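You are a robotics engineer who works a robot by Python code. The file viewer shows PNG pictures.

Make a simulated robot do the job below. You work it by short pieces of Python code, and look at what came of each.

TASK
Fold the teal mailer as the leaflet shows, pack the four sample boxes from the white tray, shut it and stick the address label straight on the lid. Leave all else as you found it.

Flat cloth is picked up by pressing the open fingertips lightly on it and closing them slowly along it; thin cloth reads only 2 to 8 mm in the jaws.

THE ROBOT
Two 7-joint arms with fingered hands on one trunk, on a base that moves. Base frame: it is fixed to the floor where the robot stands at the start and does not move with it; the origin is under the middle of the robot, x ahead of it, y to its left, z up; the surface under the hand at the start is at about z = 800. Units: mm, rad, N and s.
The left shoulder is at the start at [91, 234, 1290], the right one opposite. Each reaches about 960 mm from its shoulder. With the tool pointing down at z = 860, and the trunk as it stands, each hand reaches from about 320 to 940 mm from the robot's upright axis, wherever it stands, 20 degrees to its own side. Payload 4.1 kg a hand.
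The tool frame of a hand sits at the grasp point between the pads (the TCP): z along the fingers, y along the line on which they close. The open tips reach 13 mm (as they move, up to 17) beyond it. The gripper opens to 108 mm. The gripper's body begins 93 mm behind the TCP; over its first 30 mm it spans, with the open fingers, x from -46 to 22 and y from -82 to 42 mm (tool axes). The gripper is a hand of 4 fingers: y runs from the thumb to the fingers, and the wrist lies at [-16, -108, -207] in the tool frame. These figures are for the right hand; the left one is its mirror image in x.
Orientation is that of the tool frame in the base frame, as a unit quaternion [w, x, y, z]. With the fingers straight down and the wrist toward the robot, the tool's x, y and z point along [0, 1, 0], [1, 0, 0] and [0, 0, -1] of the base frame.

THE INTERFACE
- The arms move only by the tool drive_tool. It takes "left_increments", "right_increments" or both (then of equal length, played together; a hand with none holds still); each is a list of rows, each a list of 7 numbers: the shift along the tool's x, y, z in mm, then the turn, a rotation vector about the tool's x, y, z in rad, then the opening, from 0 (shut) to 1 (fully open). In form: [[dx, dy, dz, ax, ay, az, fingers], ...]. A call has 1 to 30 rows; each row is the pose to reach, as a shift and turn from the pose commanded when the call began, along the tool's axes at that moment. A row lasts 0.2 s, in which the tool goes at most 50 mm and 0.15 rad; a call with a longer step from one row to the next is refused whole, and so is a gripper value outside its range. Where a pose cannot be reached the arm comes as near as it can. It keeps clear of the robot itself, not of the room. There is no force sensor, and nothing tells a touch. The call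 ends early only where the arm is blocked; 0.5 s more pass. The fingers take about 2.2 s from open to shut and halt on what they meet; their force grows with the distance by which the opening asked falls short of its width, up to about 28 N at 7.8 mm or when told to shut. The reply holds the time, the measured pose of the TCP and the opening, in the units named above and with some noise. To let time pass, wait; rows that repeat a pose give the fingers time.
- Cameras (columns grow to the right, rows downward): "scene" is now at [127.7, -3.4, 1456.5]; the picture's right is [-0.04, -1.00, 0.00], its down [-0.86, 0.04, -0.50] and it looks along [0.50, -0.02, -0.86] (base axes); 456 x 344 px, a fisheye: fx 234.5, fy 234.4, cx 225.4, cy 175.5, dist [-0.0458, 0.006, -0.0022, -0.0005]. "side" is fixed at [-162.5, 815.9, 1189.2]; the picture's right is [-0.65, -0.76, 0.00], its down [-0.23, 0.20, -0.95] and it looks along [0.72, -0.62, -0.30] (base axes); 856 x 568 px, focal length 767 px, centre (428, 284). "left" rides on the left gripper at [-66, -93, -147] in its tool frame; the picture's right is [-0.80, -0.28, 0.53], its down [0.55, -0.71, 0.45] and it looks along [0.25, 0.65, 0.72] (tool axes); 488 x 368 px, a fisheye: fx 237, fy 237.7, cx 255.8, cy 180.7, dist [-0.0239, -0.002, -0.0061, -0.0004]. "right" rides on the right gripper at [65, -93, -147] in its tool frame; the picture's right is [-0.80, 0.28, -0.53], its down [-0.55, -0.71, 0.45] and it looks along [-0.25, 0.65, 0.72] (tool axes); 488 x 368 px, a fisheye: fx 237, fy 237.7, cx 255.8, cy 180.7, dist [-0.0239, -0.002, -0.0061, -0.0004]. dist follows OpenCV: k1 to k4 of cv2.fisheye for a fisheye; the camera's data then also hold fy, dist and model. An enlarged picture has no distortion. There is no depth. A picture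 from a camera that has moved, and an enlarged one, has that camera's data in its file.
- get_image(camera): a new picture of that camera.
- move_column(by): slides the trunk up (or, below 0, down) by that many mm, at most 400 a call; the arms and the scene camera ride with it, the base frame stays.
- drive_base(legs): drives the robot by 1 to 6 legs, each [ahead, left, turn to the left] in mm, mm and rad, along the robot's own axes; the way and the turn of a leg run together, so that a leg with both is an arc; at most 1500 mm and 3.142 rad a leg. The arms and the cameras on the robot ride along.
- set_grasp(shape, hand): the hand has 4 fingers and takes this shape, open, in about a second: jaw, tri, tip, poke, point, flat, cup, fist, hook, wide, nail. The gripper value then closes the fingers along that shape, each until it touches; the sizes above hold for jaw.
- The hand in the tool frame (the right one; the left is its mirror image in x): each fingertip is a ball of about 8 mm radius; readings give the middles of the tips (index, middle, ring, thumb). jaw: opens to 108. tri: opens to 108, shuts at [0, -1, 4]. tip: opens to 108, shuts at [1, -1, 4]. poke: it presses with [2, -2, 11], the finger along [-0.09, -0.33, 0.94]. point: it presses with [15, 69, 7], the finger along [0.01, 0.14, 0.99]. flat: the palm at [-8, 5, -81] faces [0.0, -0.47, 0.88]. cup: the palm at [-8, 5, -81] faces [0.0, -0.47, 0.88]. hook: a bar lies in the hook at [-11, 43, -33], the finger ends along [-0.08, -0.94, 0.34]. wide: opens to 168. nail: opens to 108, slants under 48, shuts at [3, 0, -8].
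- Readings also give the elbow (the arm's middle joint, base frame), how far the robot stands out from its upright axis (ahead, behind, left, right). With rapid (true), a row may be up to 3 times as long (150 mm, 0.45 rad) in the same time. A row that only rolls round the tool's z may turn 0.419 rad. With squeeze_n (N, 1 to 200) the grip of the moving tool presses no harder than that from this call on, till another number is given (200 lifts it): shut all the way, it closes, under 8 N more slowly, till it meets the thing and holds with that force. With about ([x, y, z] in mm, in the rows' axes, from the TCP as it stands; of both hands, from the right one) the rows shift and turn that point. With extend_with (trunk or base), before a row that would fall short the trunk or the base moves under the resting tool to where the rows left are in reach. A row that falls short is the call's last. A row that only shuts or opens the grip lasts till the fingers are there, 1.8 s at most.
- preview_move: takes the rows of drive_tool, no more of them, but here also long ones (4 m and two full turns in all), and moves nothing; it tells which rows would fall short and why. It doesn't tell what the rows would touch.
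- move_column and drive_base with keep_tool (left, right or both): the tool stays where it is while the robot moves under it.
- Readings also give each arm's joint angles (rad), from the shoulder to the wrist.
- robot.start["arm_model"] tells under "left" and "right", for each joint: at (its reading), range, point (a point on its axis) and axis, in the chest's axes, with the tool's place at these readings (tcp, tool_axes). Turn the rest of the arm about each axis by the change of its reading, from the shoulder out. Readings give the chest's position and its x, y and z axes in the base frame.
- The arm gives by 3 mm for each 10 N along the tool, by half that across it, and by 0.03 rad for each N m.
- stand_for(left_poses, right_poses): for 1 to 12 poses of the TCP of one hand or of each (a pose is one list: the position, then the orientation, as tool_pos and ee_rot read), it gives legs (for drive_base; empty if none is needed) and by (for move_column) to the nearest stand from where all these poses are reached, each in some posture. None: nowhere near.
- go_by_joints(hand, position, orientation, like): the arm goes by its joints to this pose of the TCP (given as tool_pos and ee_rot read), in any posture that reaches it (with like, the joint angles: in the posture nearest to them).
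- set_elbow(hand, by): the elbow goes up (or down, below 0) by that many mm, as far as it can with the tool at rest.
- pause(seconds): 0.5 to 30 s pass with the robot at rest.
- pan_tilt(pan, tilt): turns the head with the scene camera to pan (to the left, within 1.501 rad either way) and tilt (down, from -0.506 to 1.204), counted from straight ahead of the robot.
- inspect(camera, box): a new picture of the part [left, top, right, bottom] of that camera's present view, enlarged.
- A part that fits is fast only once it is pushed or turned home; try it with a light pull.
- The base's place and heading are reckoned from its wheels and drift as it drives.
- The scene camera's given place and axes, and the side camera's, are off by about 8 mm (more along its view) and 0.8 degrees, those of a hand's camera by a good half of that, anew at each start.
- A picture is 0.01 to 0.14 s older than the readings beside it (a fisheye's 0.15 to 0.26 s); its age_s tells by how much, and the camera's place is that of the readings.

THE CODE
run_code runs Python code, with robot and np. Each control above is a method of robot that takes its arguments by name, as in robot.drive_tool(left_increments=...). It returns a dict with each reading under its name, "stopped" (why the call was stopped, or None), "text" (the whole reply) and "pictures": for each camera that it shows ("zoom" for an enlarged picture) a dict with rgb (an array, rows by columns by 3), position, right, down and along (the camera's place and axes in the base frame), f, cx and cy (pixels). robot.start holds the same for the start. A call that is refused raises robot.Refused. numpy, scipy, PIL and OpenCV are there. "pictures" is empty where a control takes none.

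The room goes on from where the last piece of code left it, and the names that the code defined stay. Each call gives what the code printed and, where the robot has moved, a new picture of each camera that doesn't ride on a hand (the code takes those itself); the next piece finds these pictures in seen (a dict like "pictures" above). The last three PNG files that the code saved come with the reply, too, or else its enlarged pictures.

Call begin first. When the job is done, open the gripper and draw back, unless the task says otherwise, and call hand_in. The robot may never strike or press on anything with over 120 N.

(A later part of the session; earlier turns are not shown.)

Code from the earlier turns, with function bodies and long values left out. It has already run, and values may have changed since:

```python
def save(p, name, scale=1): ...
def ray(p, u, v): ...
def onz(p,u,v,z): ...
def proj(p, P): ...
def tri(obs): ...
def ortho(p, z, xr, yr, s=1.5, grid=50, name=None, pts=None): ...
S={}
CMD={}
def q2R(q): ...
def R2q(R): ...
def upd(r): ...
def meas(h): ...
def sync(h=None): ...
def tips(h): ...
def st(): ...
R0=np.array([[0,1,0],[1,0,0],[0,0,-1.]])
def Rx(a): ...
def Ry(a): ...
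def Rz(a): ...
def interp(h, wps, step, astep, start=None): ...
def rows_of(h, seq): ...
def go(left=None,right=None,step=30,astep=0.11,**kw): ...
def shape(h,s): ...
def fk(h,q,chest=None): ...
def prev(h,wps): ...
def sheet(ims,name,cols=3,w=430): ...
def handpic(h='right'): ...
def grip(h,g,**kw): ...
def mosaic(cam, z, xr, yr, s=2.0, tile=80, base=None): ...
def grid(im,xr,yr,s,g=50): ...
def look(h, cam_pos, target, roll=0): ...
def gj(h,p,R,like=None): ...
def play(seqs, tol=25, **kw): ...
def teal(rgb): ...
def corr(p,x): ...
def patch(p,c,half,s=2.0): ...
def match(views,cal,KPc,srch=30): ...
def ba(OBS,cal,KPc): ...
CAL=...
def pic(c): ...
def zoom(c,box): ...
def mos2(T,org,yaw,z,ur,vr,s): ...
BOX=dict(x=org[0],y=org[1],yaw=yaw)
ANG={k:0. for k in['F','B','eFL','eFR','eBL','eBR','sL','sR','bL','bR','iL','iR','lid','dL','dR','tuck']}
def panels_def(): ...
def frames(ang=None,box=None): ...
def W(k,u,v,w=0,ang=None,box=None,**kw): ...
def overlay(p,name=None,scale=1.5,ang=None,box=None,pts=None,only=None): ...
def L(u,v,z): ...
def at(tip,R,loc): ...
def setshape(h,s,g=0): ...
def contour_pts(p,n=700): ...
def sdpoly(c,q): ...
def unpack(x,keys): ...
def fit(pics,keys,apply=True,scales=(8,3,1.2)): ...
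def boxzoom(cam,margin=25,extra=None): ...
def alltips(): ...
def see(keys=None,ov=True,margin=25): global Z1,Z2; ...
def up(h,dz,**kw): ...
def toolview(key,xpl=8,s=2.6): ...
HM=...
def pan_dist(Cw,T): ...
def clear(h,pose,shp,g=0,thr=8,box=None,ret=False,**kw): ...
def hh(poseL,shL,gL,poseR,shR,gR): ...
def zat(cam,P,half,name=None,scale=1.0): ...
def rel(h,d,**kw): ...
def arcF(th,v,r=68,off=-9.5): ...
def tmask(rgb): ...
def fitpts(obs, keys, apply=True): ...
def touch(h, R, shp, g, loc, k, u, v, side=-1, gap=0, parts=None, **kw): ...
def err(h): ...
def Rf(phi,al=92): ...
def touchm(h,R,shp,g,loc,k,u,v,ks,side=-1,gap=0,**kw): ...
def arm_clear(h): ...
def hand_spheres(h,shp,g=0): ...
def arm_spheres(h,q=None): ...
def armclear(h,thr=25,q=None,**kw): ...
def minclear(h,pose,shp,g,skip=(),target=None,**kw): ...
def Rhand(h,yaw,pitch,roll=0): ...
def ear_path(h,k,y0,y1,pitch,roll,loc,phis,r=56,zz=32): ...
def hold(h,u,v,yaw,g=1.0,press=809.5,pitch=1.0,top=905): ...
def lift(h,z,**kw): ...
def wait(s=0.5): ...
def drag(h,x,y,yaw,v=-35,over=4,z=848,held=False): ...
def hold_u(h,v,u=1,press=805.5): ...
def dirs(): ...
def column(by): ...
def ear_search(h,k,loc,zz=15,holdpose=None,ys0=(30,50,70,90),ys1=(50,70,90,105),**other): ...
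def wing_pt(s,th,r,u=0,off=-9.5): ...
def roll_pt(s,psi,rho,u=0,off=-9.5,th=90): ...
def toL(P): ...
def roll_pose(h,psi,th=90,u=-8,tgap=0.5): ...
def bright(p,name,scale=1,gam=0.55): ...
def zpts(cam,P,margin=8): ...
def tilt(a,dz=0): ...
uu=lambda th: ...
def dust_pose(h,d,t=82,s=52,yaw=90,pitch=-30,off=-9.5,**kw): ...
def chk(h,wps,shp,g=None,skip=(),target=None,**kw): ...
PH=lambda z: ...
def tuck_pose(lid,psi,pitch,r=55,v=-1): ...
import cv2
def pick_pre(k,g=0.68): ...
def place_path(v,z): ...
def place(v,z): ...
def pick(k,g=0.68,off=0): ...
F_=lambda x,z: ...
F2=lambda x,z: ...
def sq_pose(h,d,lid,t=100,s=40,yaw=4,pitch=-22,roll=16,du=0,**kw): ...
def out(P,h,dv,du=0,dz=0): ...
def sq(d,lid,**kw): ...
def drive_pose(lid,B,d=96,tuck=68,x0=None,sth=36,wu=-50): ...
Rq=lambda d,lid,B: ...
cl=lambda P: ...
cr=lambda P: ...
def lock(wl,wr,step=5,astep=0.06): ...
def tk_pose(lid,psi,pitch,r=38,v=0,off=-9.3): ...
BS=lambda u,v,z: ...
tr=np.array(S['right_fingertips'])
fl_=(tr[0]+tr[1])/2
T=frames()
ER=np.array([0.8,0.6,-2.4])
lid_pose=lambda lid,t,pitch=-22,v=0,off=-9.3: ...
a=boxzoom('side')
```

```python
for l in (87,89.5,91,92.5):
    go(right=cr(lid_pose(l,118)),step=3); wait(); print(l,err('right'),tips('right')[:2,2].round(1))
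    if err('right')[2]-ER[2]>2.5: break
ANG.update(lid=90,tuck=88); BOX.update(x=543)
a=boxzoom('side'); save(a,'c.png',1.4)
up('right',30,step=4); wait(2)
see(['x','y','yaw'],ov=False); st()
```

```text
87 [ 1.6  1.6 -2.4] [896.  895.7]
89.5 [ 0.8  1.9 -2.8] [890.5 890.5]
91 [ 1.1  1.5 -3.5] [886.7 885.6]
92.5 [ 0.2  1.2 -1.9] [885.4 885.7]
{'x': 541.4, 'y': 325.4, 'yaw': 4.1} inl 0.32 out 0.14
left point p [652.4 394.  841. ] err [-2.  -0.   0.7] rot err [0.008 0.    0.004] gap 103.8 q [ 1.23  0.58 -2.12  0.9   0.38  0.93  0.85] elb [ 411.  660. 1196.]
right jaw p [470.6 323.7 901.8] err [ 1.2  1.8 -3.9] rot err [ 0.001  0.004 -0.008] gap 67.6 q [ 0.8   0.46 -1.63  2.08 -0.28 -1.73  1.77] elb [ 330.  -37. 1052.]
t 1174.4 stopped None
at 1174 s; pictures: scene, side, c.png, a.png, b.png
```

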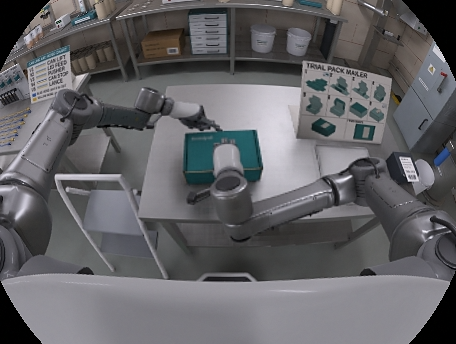

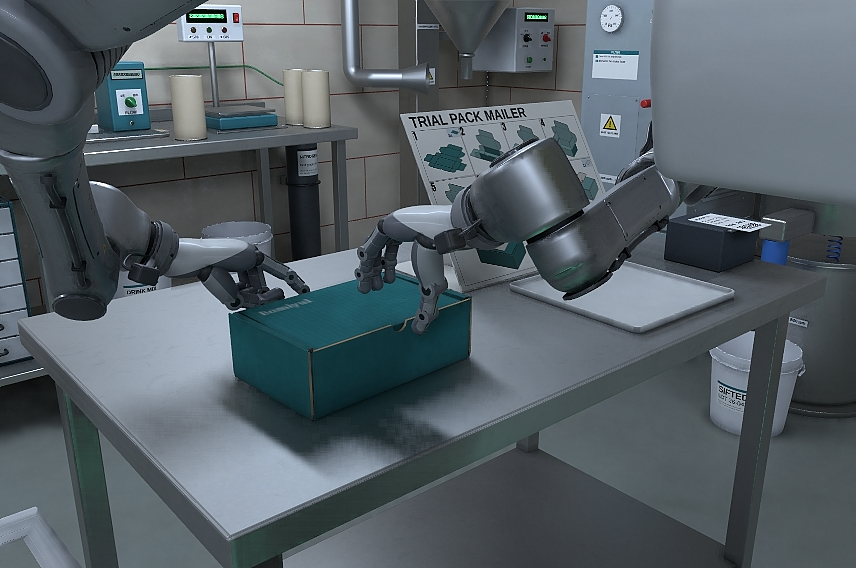

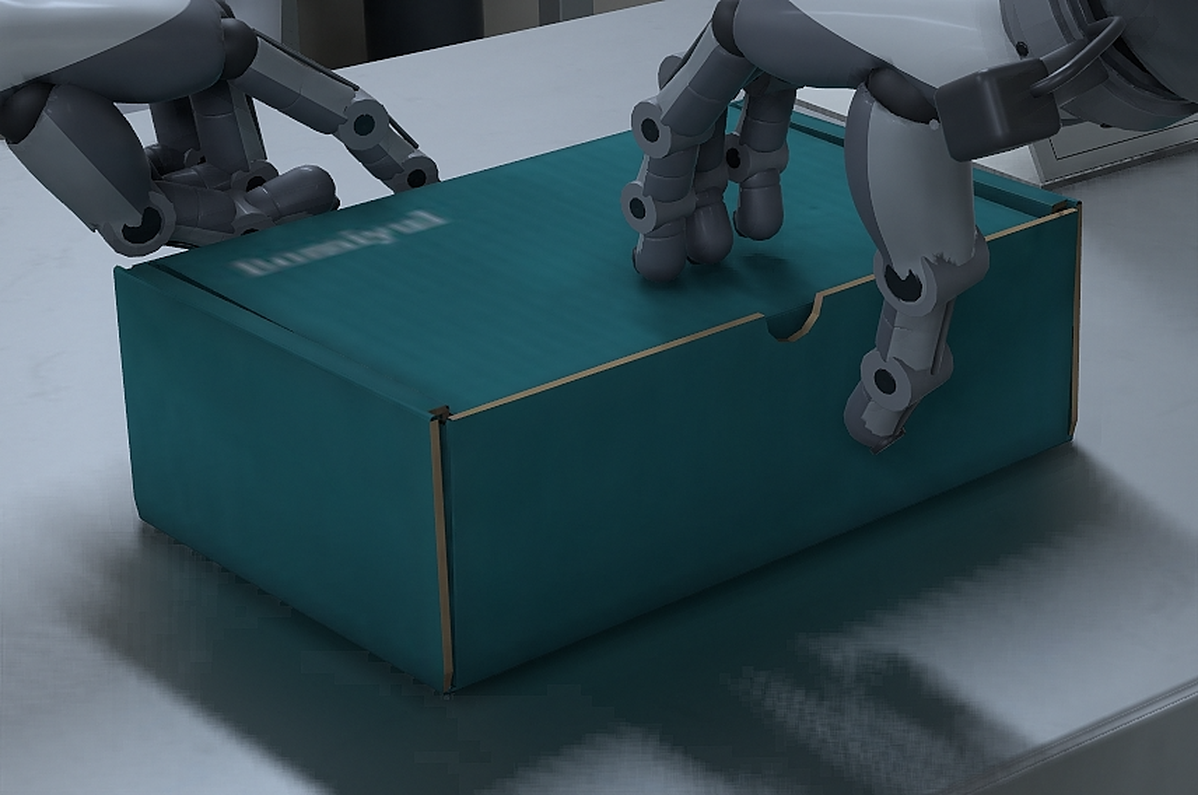

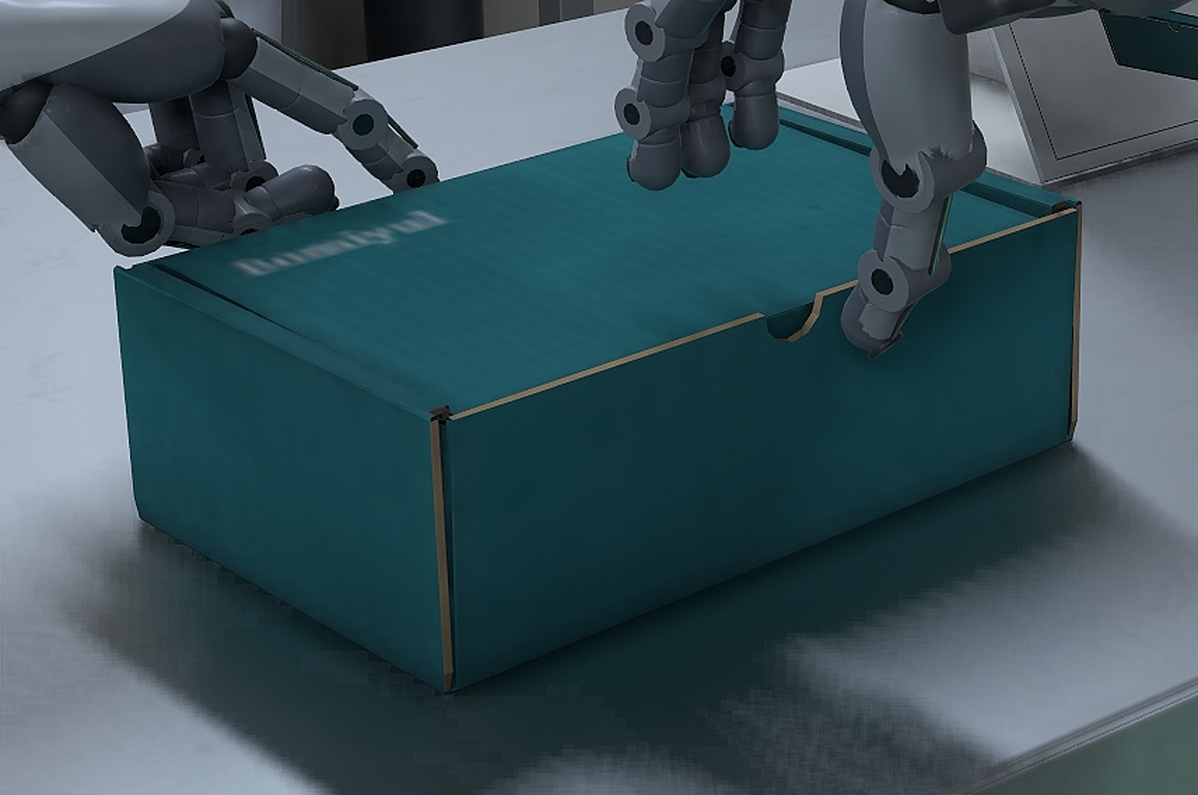

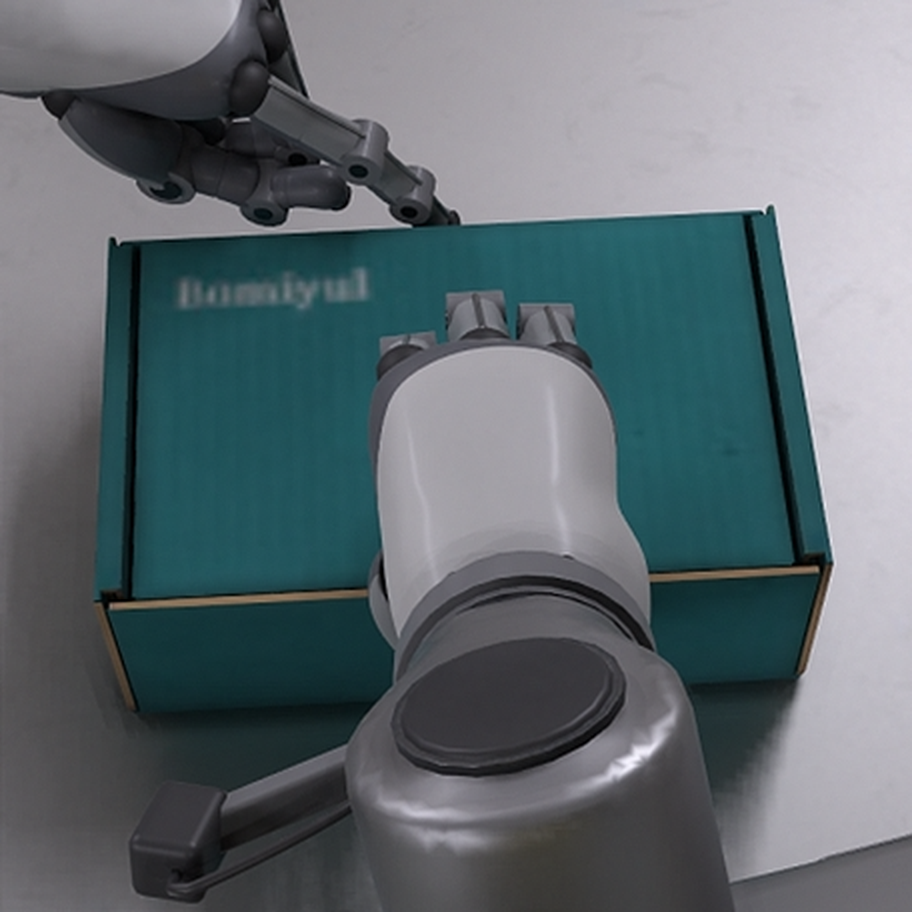

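```python
ANG.update(lid=92,tuck=88)
go(left=[BS(100,5,870),BS(100,20,940),(L(10,230,985),Rhand('left',80,-25))],right=[(CMD['right'][0]+[-20,0,50],CMD['right'][1]),(L(-70,-200,960),Rhand('right',0,-22))],step=22)
pp=robot.pan_tilt(pan=-0.6,tilt=0.9); upd(pp); wait()
Zp=zpts('scene',np.array([[370,-300,870],[580,-300,870],[370,-470,870],[580,-470,800.]]),2); save(Zp,'a.png',2.4)
Zq=zpts('side',np.array([[370,-300,870],[580,-300,800],[370,-470,870],[580,-470,890.]]),2); save(Zq,'b.png',1.5)
st()
```

```text
left point p [532.  553.4 985.7] err [-2.9 -2.2  0.7] rot err [0.007 0.001 0.006] gap 103.8 q [ 1.3   1.36 -2.02  1.83  0.35  0.56  0.76] elb [ 261.  869. 1338.]
right jaw p [486.3 121.8 955.7] err [ 0.4  0.9 -4.3] rot err [ 0.002  0.002 -0.007] gap 67.6 q [ 0.74  1.1  -1.55  2.37 -0.31 -1.36  1.78] elb [ 253. -234. 1168.]
t 1179.9 stopped None
at 1180 s; pictures: scene, side, a.png, b.png
```

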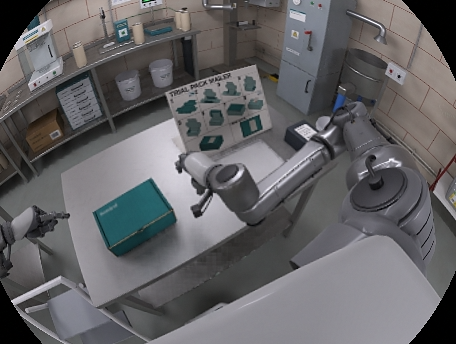

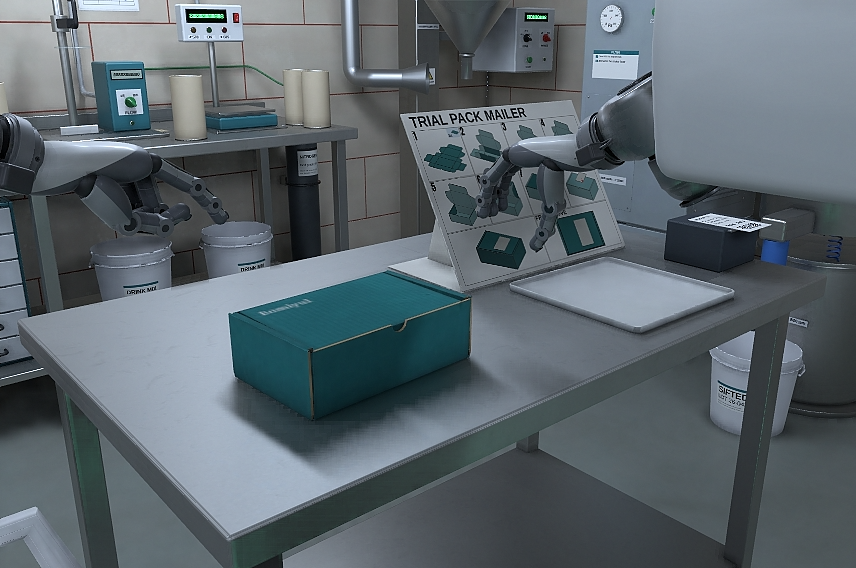

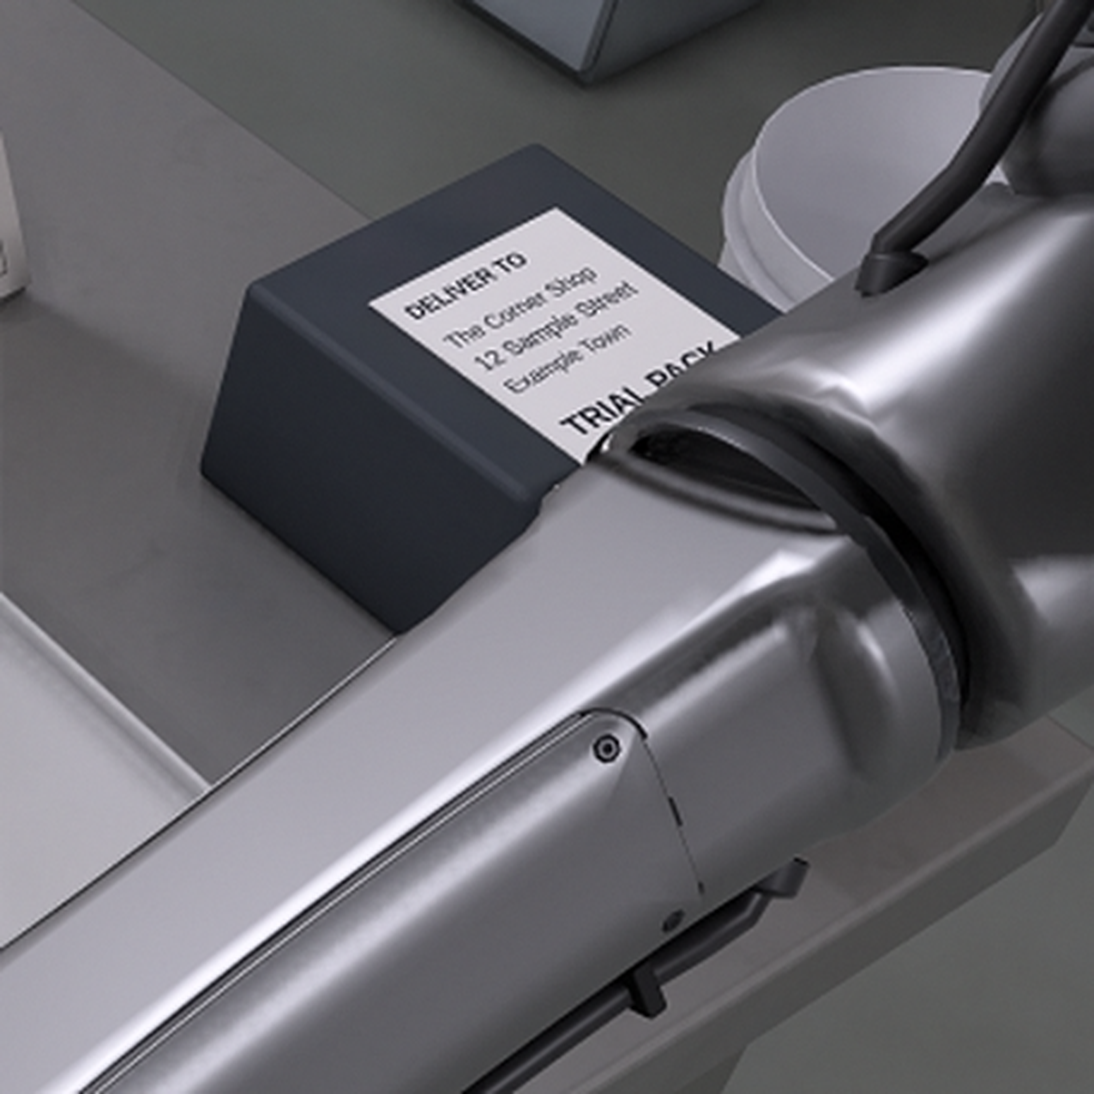

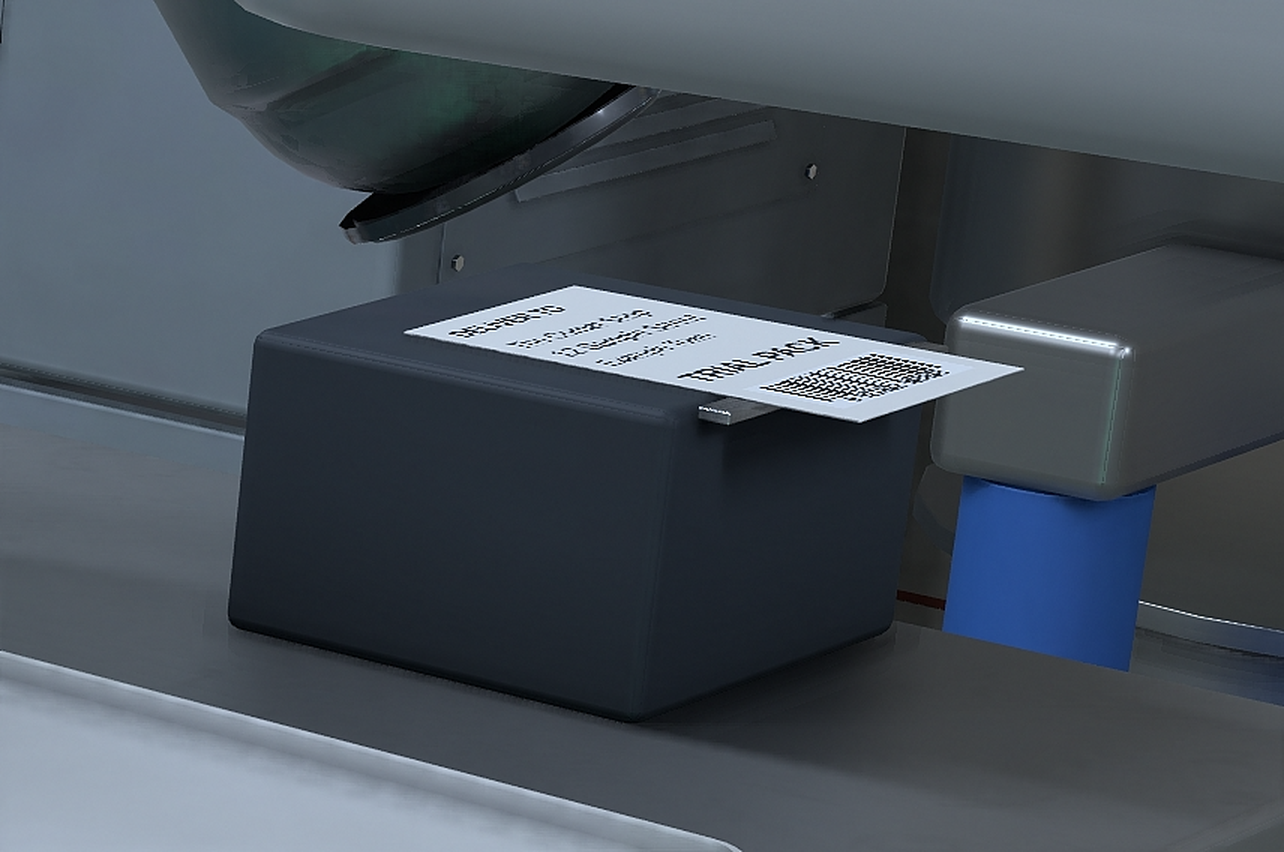

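```python
st()
```

```text
left point p [532.  553.4 985.7] err [-2.9 -2.2  0.7] rot err [0.007 0.001 0.006] gap 103.8 q [ 1.3   1.36 -2.02  1.83  0.35  0.56  0.76] elb [ 261.  869. 1338.]
right jaw p [486.3 121.8 955.7] err [ 0.4  0.9 -4.3] rot err [ 0.002  0.002 -0.007] gap 67.6 q [ 0.74  1.1  -1.55  2.37 -0.31 -1.36  1.78] elb [ 253. -234. 1168.]
t 1179.9 stopped None
at 1180 s; pictures: none, as the robot has not moved
```

```python
print(CAL)
for a,b in [((369,301),(404,332)),((557,208),(575,286))]:
    print(tri([(Zp,a[0]/2.4-.5,a[1]/2.4-.5),(Zq,b[0]/1.5-.5,b[1]/1.5-.5)]))
save(Zp,'a.png',2.4); save(Zq,'b.png',1.5)
p=pic('scene'); save(p,'c.png',2.4)
```

```text
{'left': array([-0.285,  0.148, -4.514, -0.003,  0.012, -0.009]), 'right': array([-0.403,  2.139,  6.803, -0.001,  0.002, -0.001]), 'scene': array([ 2.269,  2.862, -0.098,  0.005, -0.011, -0.003]), 'side': array([ 2.809,  4.113, -4.231, -0.006, -0.   ,  0.002])}
(array([ 539.147, -388.861,  874.232]), [0.23009558363957114, 0.23009558363968502])
(array([ 538.194, -464.2  ,  874.373]), [0.09534048153624243, 0.09534048153606403])
at 1180 s; pictures: a.png, b.png, c.png
```

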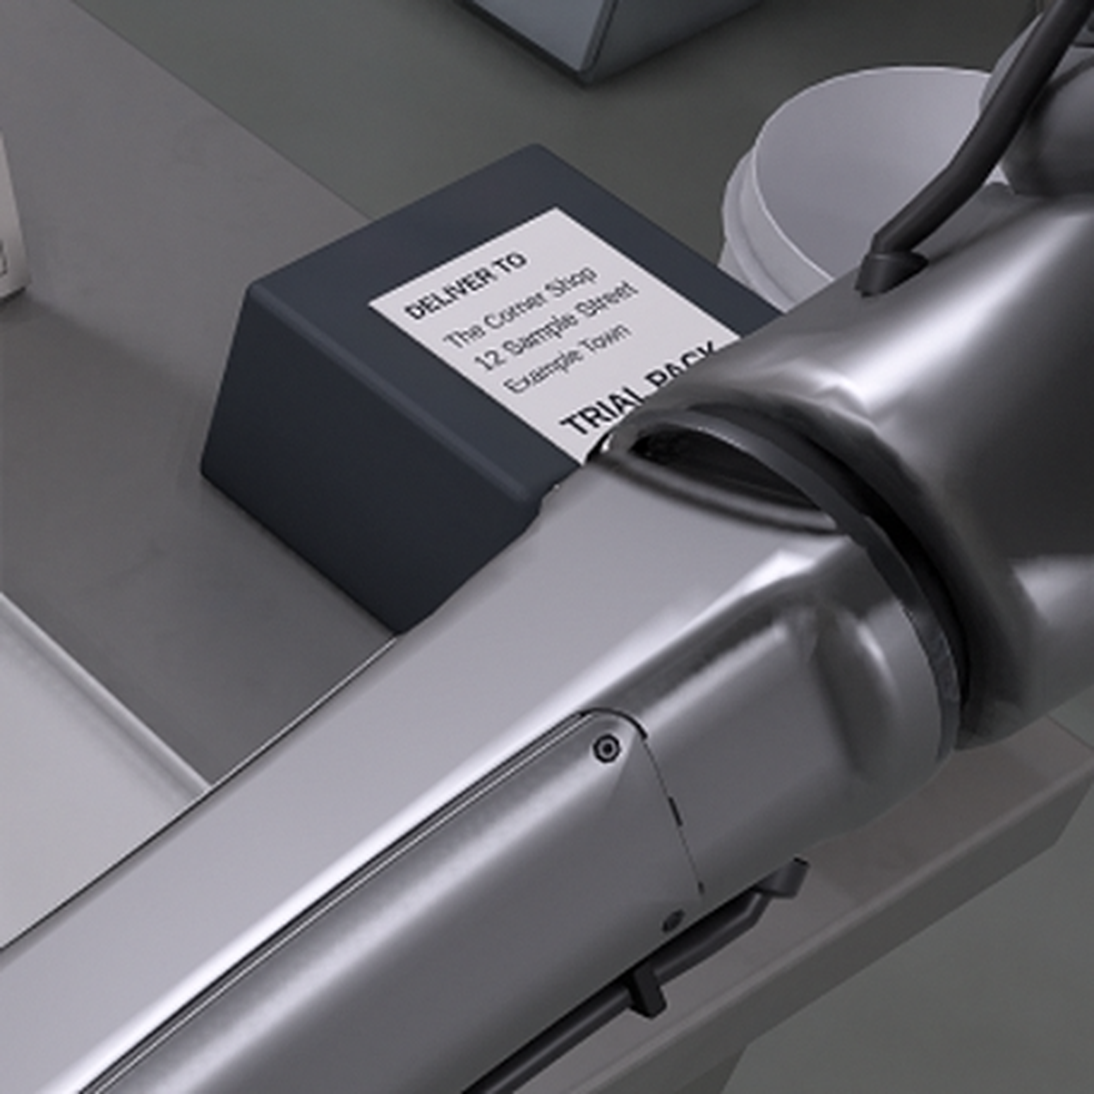

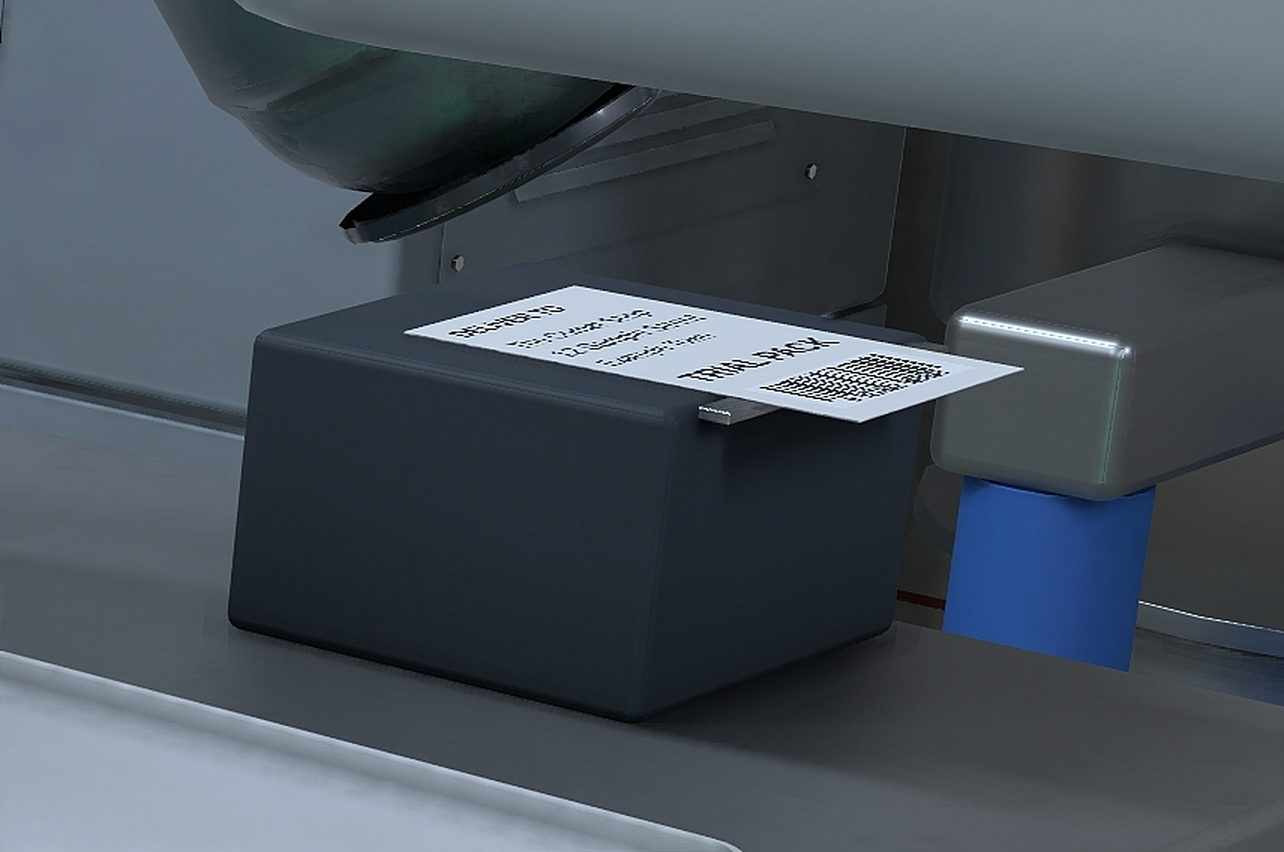

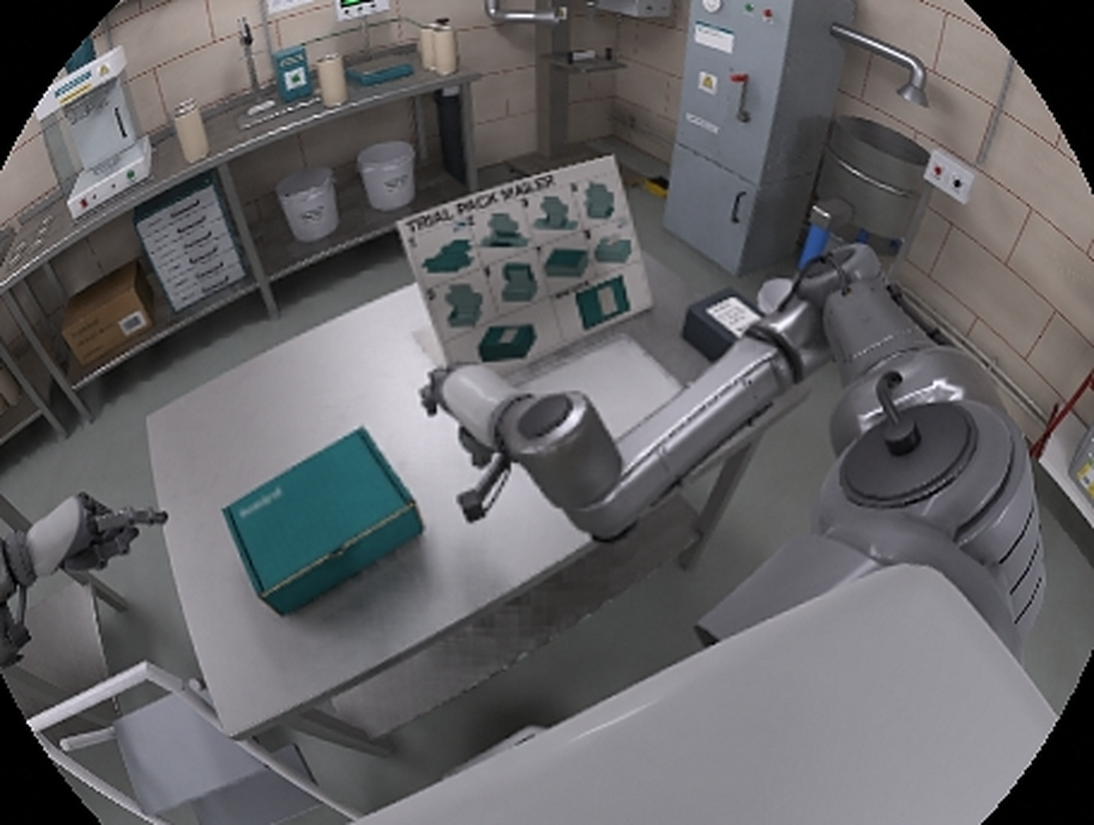

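```python
for b in [(404,332),(575,286),(861,422),(1024,368),(700,408),(728,414),(635,721)]:
    print(b,onz(Zq,b[0]/1.5-.5,b[1]/1.5-.5,874.3 if b[1]<700 else 800).round(1))
z=zoom('scene',[218,105,278,150]); save(z,'a.png',2.4)
z=zoom('scene',[178,118,238,163]); save(z,'b.png',2.4)
z=zoom('scene',[85,170,185,260]); save(z,'c.png',2.4)
```

```text
(404, 332) [ 538.7 -388.6  874.3]
(575, 286) [ 538.3 -464.5  874.3]
(861, 422) [ 423.6 -387.7  874.3]
(1024, 368) [ 424.5 -464.9  874.3]
(700, 408) [ 453.9 -372.5  874.3]
(728, 414) [ 446.9 -372.1  874.3]
(635, 721) [ 458.1 -368.3  800. ]
at 1180 s; pictures: a.png, b.png, c.png
```

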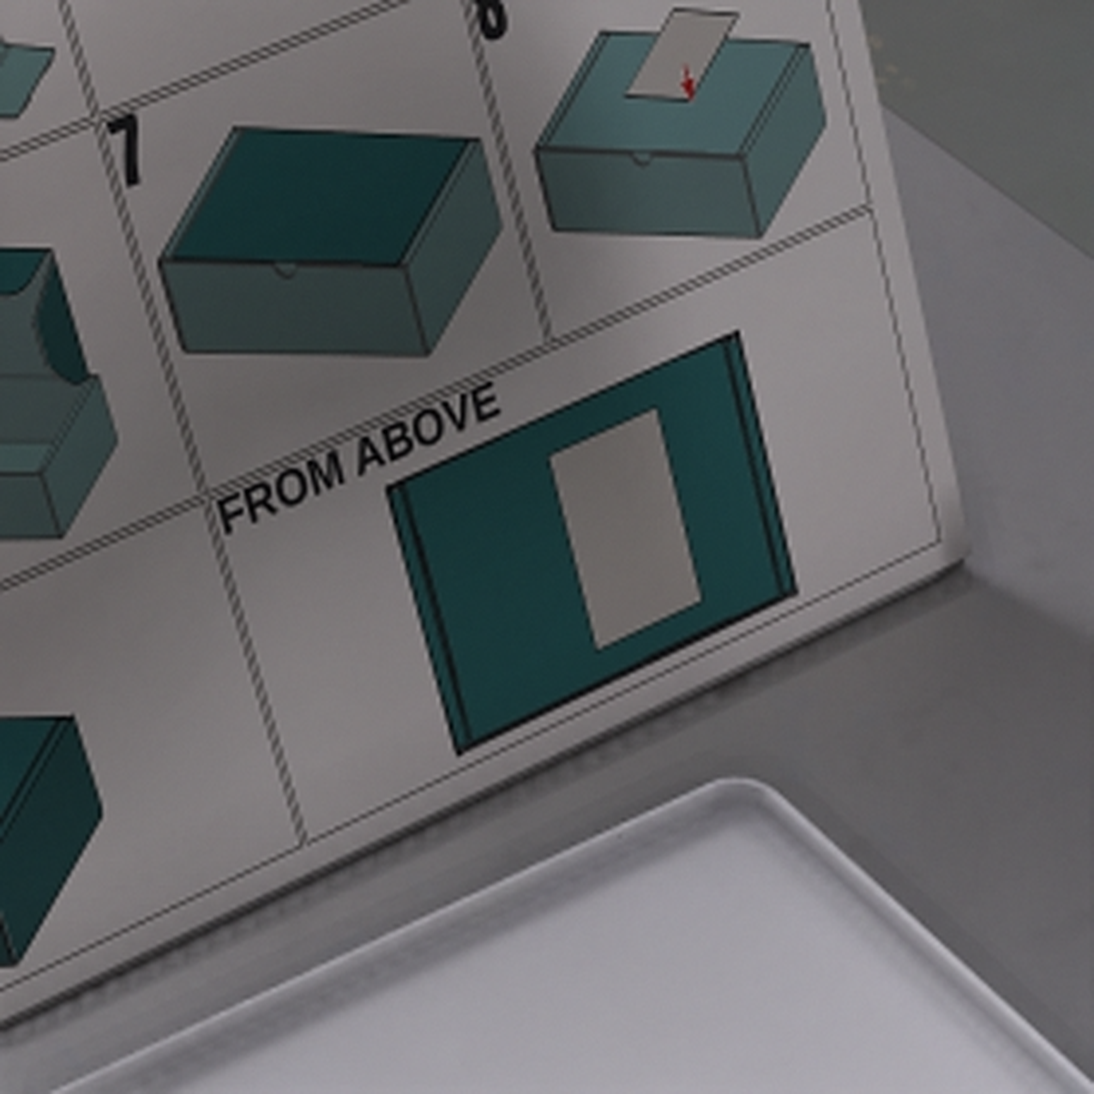

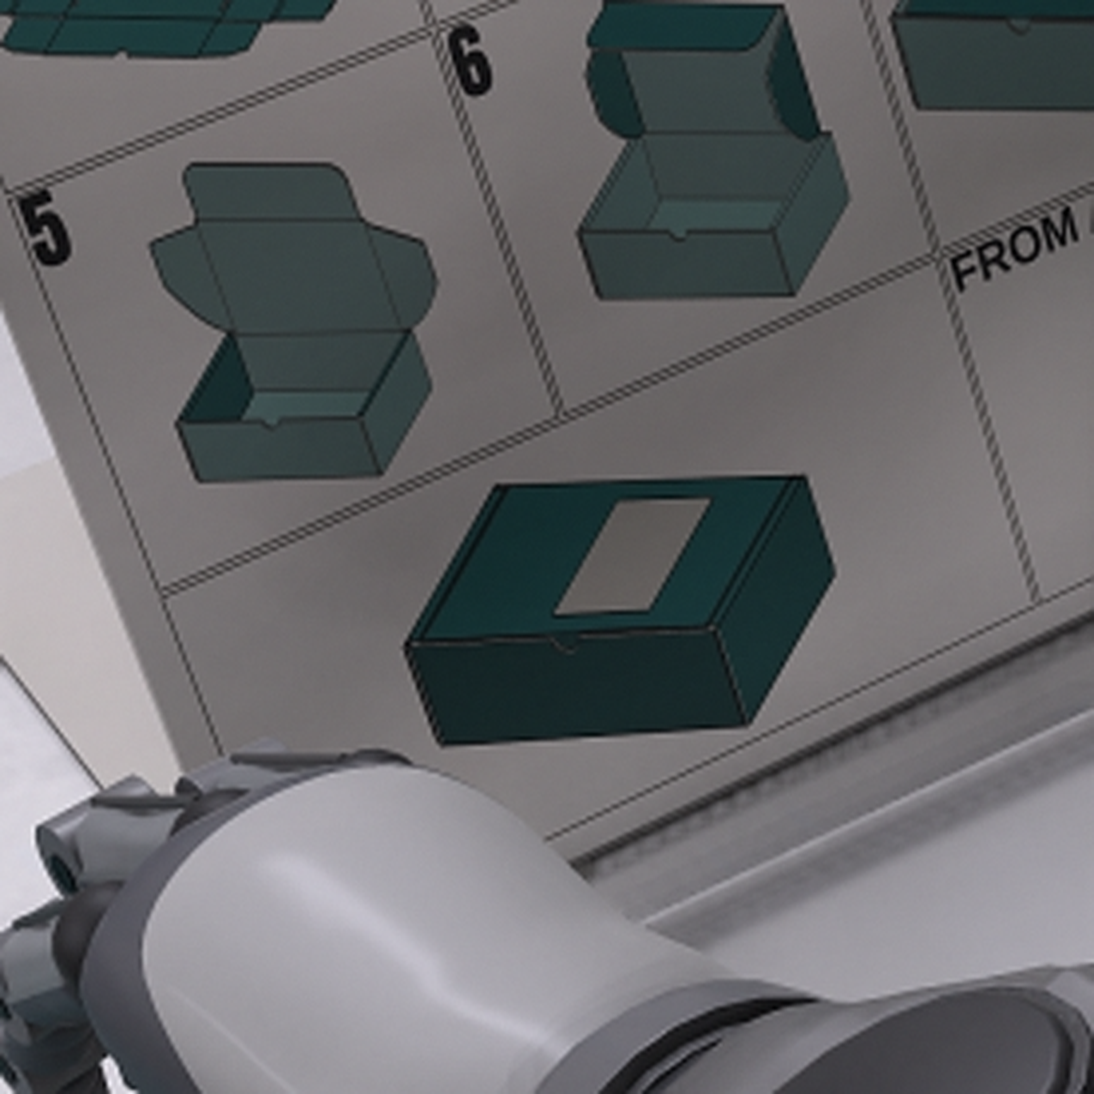

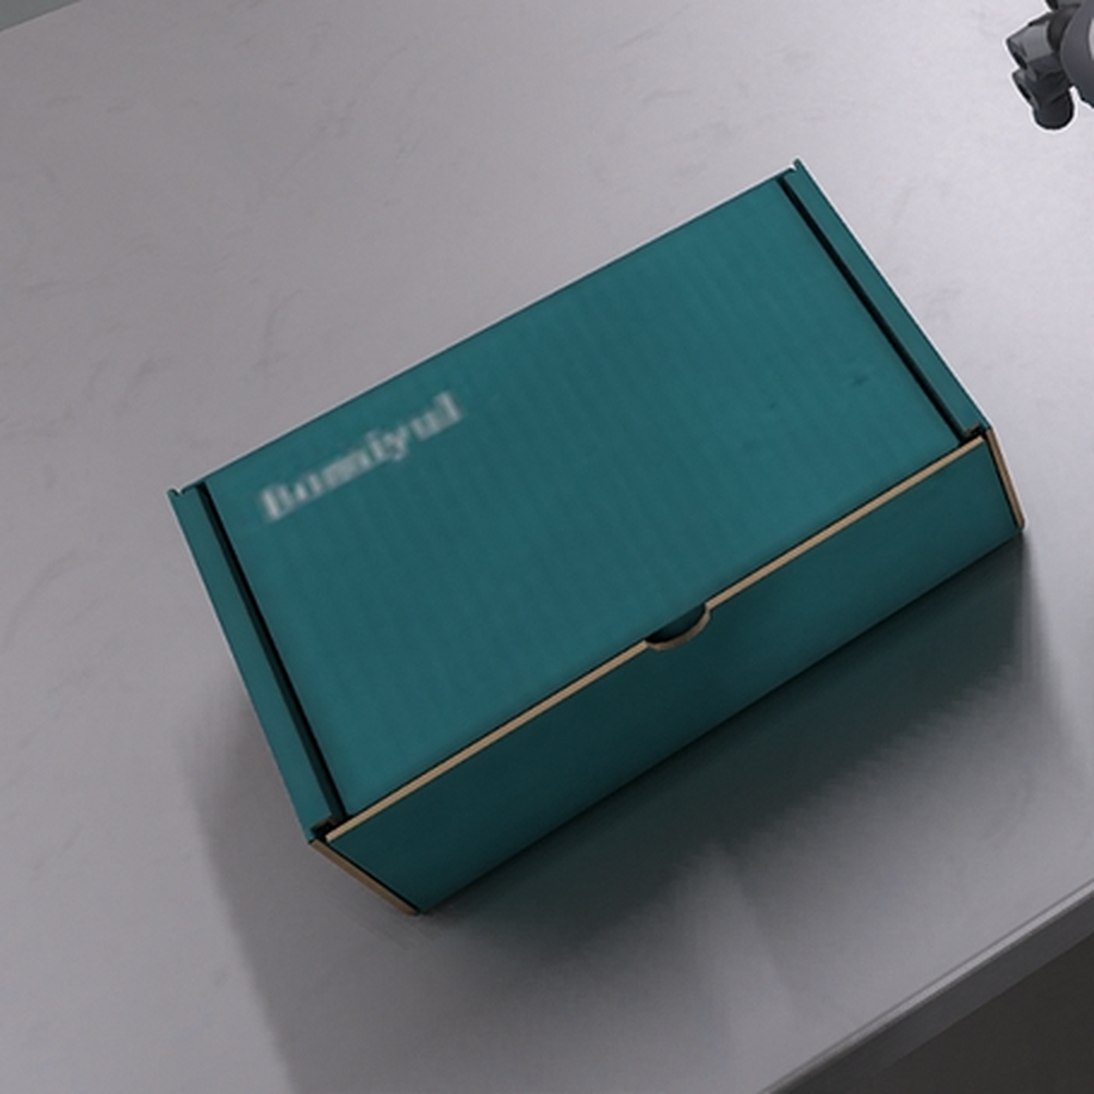

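```python
vo=W('sL',78,200.5,0); print(toL(vo), toL(W('sR',-78,-200.5,0)))
H=cv2.getPerspectiveTransform(np.float32([(387,487),(738,331),(797,593),(458,755)]),np.float32([(78,121),(78,-121),(-78,-121),(-78,121)]))
print(cv2.perspectiveTransform(np.float32([[(551,456),(655,408),(700,600),(598,650)]]),H).round(1))
print({k:v for k,v in S.items() if k not in('text','pictures')})
print([ (j['range']) for j in robot.start['arm_model']['right']['joints']] if 'joints' in robot.start['arm_model']['right'] else robot.start['arm_model']['right'])
prev('right',[((380,-100,1000),Ry(-50)@R0),((340,-426,920),Ry(-78)@R0),((428,-426,875),Ry(-78)@R0)])
```

```text
[ 78.  121.  880.3] [ -78.  -121.   880.3]
[[[ 56.3  16.7]
  [ 57.  -56. ]
  [-56.6 -55.9]
  [-57.5  17.3]]]
{'stopped': None, 'clock': 1179.9, 'left_tool_pos': [532.0, 553.4, 985.7], 'left_ee_rot': [0.211, 0.969, 0.123, 0.027], 'left_finger_gap': 103.8, 'left_shape': 'point', 'left_fingertips': [[-15.1, 67.4, -0.2], [10.9, -8.6, -60.9], [26.9, -9.9, -67.8], [-11.6, 33.4, -28.8]], 'left_joint angles': [1.297, 1.365, -2.016, 1.833, 0.347, 0.56, 0.759], 'left_elbow': [260.9, 869.1, 1337.5], 'right_tool_pos': [486.3, 121.8, 955.7], 'right_ee_rot': [0.129, 0.671, 0.716, 0.139], 'right_finger_gap': 67.6, 'right_shape': 'jaw', 'right_fingertips': [[9.3, 41.9, 4.5], [-9.0, 40.6, 4.9], [-27.8, 40.8, 0.1], [-3.3, -41.0, 2.9]], 'right_joint angles': [0.738, 1.096, -1.55, 2.372, -0.309, -1.363, 1.784], 'right_elbow': [252.6, -234.1, 1168.1], 'trunk travel left (down, up)': [-800.0, 140.0], 'robot x, y, heading': [-29.4, 312.1, 0.001], 'stands out': [605.0, 289.0, 645.0, 615.0], 'chest position': [-25.4, 309.4, 1294.6], 'chest axes': [[1.0, -0.0028, -0.0034], [0.0028, 1.0, -0.0004], [0.0034, 0.0004, 1.0]], 'head pan, tilt': [-0.6, 0.901],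 "left joints allow a turn about the tool's z of": [6.283, -0.524], "right joints allow a turn about the tool's z of": [1.396, -6.109], 'taken': '', 'right hand out of reach, approached as far as the arm can': 'row 10 (row 10: joint 3, 4 at its end (1 is at the shoulder); short by 8.0 mm and 0.017 rad)', 'left hand out of reach, approached as far as the arm can': 'row 1'}
{'at': [0.27018, 0.53198, -0.05882, 2.52043, 0.47421, -2.01498, 0.55973], 'range': [[-1.15192, 2.96706], [-0.40143, 2.56563], [-2.56563, 2.56563], [0.03491, 2.51327], [-2.86234, 2.86234], [-2.00713, 2.00713], [-3.00197, 3.00197]], 'point': [[65.2, -165.4, 0.6], [71.0, -238.8, 1.4], [101.2, -295.9, -93.6], [202.1, -425.0, -308.1], [268.4, -380.1, -232.3], [374.0, -327.7, -30.4], [407.3, -327.7, -74.2]], 'axis': [[-0.0011, -0.9553, 0.2957], [-0.9628, -0.0789, -0.2586], [0.2628, -0.4969, -0.827], [-0.0065, -0.8581, 0.5135], [0.3478, 0.4795, 0.8057], [0.4224, -0.8473, 0.322], [0.6064, 0.0001, -0.7952]], 'slides': [False, False, False, False, False, False, False], 'tcp': [483.4, -311.5, -236.8], 'tool_axes': [[-0.0002, 1.0, 0.0], [1.0, 0.0002, 0.0057], [0.0057, 0.0, -1.0]]}
every row is in reach
right fingertips at the last pose, as now bent (base frame): [[439.0, -416.0, 909.0], [439.0, -434.0, 909.0], [434.0, -453.0, 910.0], [420.0, -429.0, 829.0]]
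at 1180 s; pictures: scene, side
```

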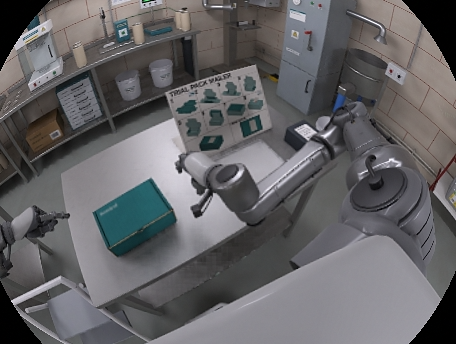

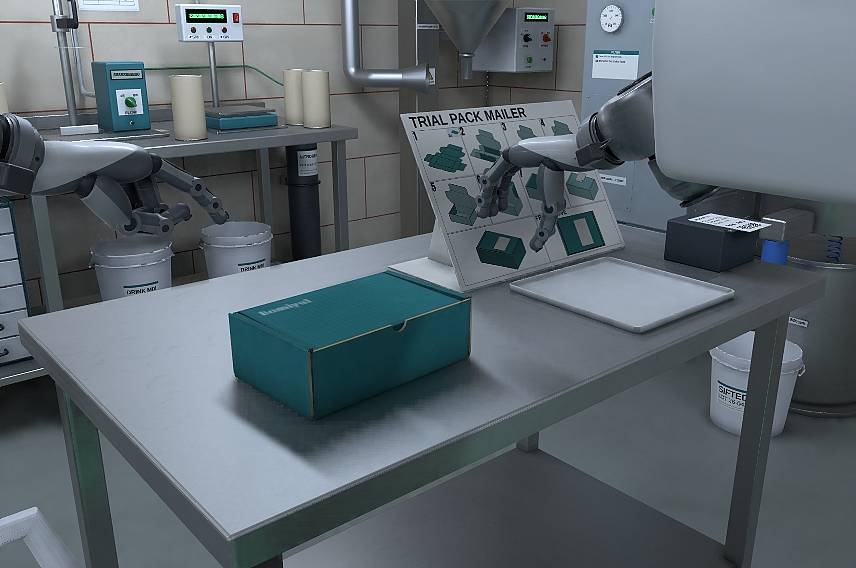

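```python
print(list(HM.keys()))
for k in HM:
    if k[0] in('tip','tri','jaw'): print(k,{f:np.round(v).tolist() for f,v in HM[k].items()})
go(right=((470,60,1010),Rhand('right',0,-30)))
shape('right','tri'); print(S['right_fingertips'],S['right_finger_gap'])
for g in(0.3,0.2,0.1,0.0):
    grip('right',g,squeeze_n=10); wait(0.5); print(g,S['right_fingertips'],S['right_finger_gap'])
st()
z=zat('side',meas('right')[0]+[-40,0,30],90,'a.png',1.3)
p=pic('right'); save(p,'b.png',2)
```

```text
[('jaw', 1), ('jaw', 0.3), ('jaw', 0), ('point', 0), ('poke', 0), ('flat', 0), ('tip', 1), ('tip', 0.3), ('tip', 0), ('nail', 0.5), ('tip', 0.58)]
('jaw', 1) {'i': [[10, 46, -37], [10, 55, -11], [9, 61, 4]], 'm': [[-10, 66, -43], [-10, 67, -13], [-10, 62, 4]], 'r': [[-29, 55, -42], [-29, 61, -15], [-28, 62, 0]], 't': [[0, -46, -54], [-4, -56, -21], [-7, -61, 2]]}
('jaw', 0.3) {'i': [[10, 39, -35], [9, 32, -9], [9, 24, 4]], 'm': [[-10, 50, -35], [-10, 38, -8], [-10, 23, 4]], 'r': [[-28, 42, -38], [-27, 33, -11], [-26, 24, 1]], 't': [[2, -45, -54], [0, -36, -19], [-2, -24, 3]]}
('jaw', 0) {'i': [[10, 30, -34], [9, 19, -8], [9, 8, 4]], 'm': [[-10, 36, -33], [-10, 23, -7], [-10, 8, 4]], 'r': [[-28, 30, -38], [-27, 20, -11], [-27, 7, 0]], 't': [[2, -38, -52], [1, -22, -19], [1, -8, 3]]}
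('tip', 1) {'i': [[6, 46, -37], [3, 55, -11], [0, 61, 4]], 'm': [[-10, 33, -33], [-10, 3, -33], [-9, -4, -51]], 'r': [[-28, 28, -37], [-27, -1, -39], [-27, -7, -59]], 't': [[0, -46, -54], [-4, -56, -21], [-7, -61, 2]]}
('tip', 0.3) {'i': [[5, 39, -36], [2, 32, -11], [0, 23, 4]], 'm': [[-10, 33, -33], [-10, 3, -33], [-9, -4, -51]], 'r': [[-28, 28, -37], [-27, -1, -39], [-27, -7, -59]], 't': [[2, -45, -54], [0, -36, -19], [-2, -24, 3]]}
('tip', 0) {'i': [[5, 27, -34], [3, 16, -10], [2, 7, 4]], 'm': [[-10, 33, -33], [-10, 3, -33], [-9, -4, -51]], 'r': [[-28, 28, -37], [-27, -1, -39], [-27, -7, -59]], 't': [[2, -38, -52], [1, -22, -19], [1, -8, 3]]}
('tip', 0.58) {'i': [[5.0, 42.0, -36.0], [2.0, 41.0, -11.0], [0.0, 38.0, 4.0]], 'm': [[-10.0, 33.0, -33.0], [-10.0, 3.0, -33.0], [-9.0, -4.0, -51.0]], 'r': [[-28.0, 28.0, -37.0], [-27.0, -1.0, -39.0], [-27.0, -7.0, -59.0]], 't': [[1.0, -45.0, -54.0], [-2.0, -44.0, -20.0], [-4.0, -39.0, 3.0]]}
[[9.3, 59.8, 3.9], [-8.3, 61.3, 4.7], [-27.3, -8.2, -54.4], [-8.1, -60.7, 1.6]] 102.6
0.3 [[9.2, 24.1, 5.8], [-9.3, 24.4, 3.8], [-27.5, -6.9, -60.1], [-2.9, -24.8, 2.6]] 30.6
0.2 [[8.8, 17.1, 4.1], [-10.4, 18.5, 4.1], [-27.3, -7.0, -60.2], [-0.8, -19.8, 3.2]] 22.9
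0.1 [[8.8, 12.9, 5.3], [-9.3, 12.9, 4.7], [-27.7, -7.1, -58.8], [0.0, -14.7, 2.8]] 9.5
0.0 [[9.0, 4.2, 5.5], [-10.0, 2.0, 3.0], [-26.8, -7.1, -67.2], [1.7, -4.0, 1.7]] 0.1
left point p [532.  553.2 985.7] err [-2.9 -2.4  0.7] rot err [0.007 0.001 0.006] gap 103.8 q [ 1.29  1.36 -2.01  1.83  0.35  0.56  0.76] elb [ 263.  870. 1337.]
right tri p [ 469.5   60.5 1005. ] err [-0.5  0.5 -5. ] rot err [-0.003 -0.    -0.005] gap 0.1 q [ 0.65  1.33 -1.52  2.45 -0.52 -1.26  1.87] elb [ 191. -279. 1222.]
t 1189.2 stopped None
at 1189 s; pictures: scene, side, a.png, b.png
```

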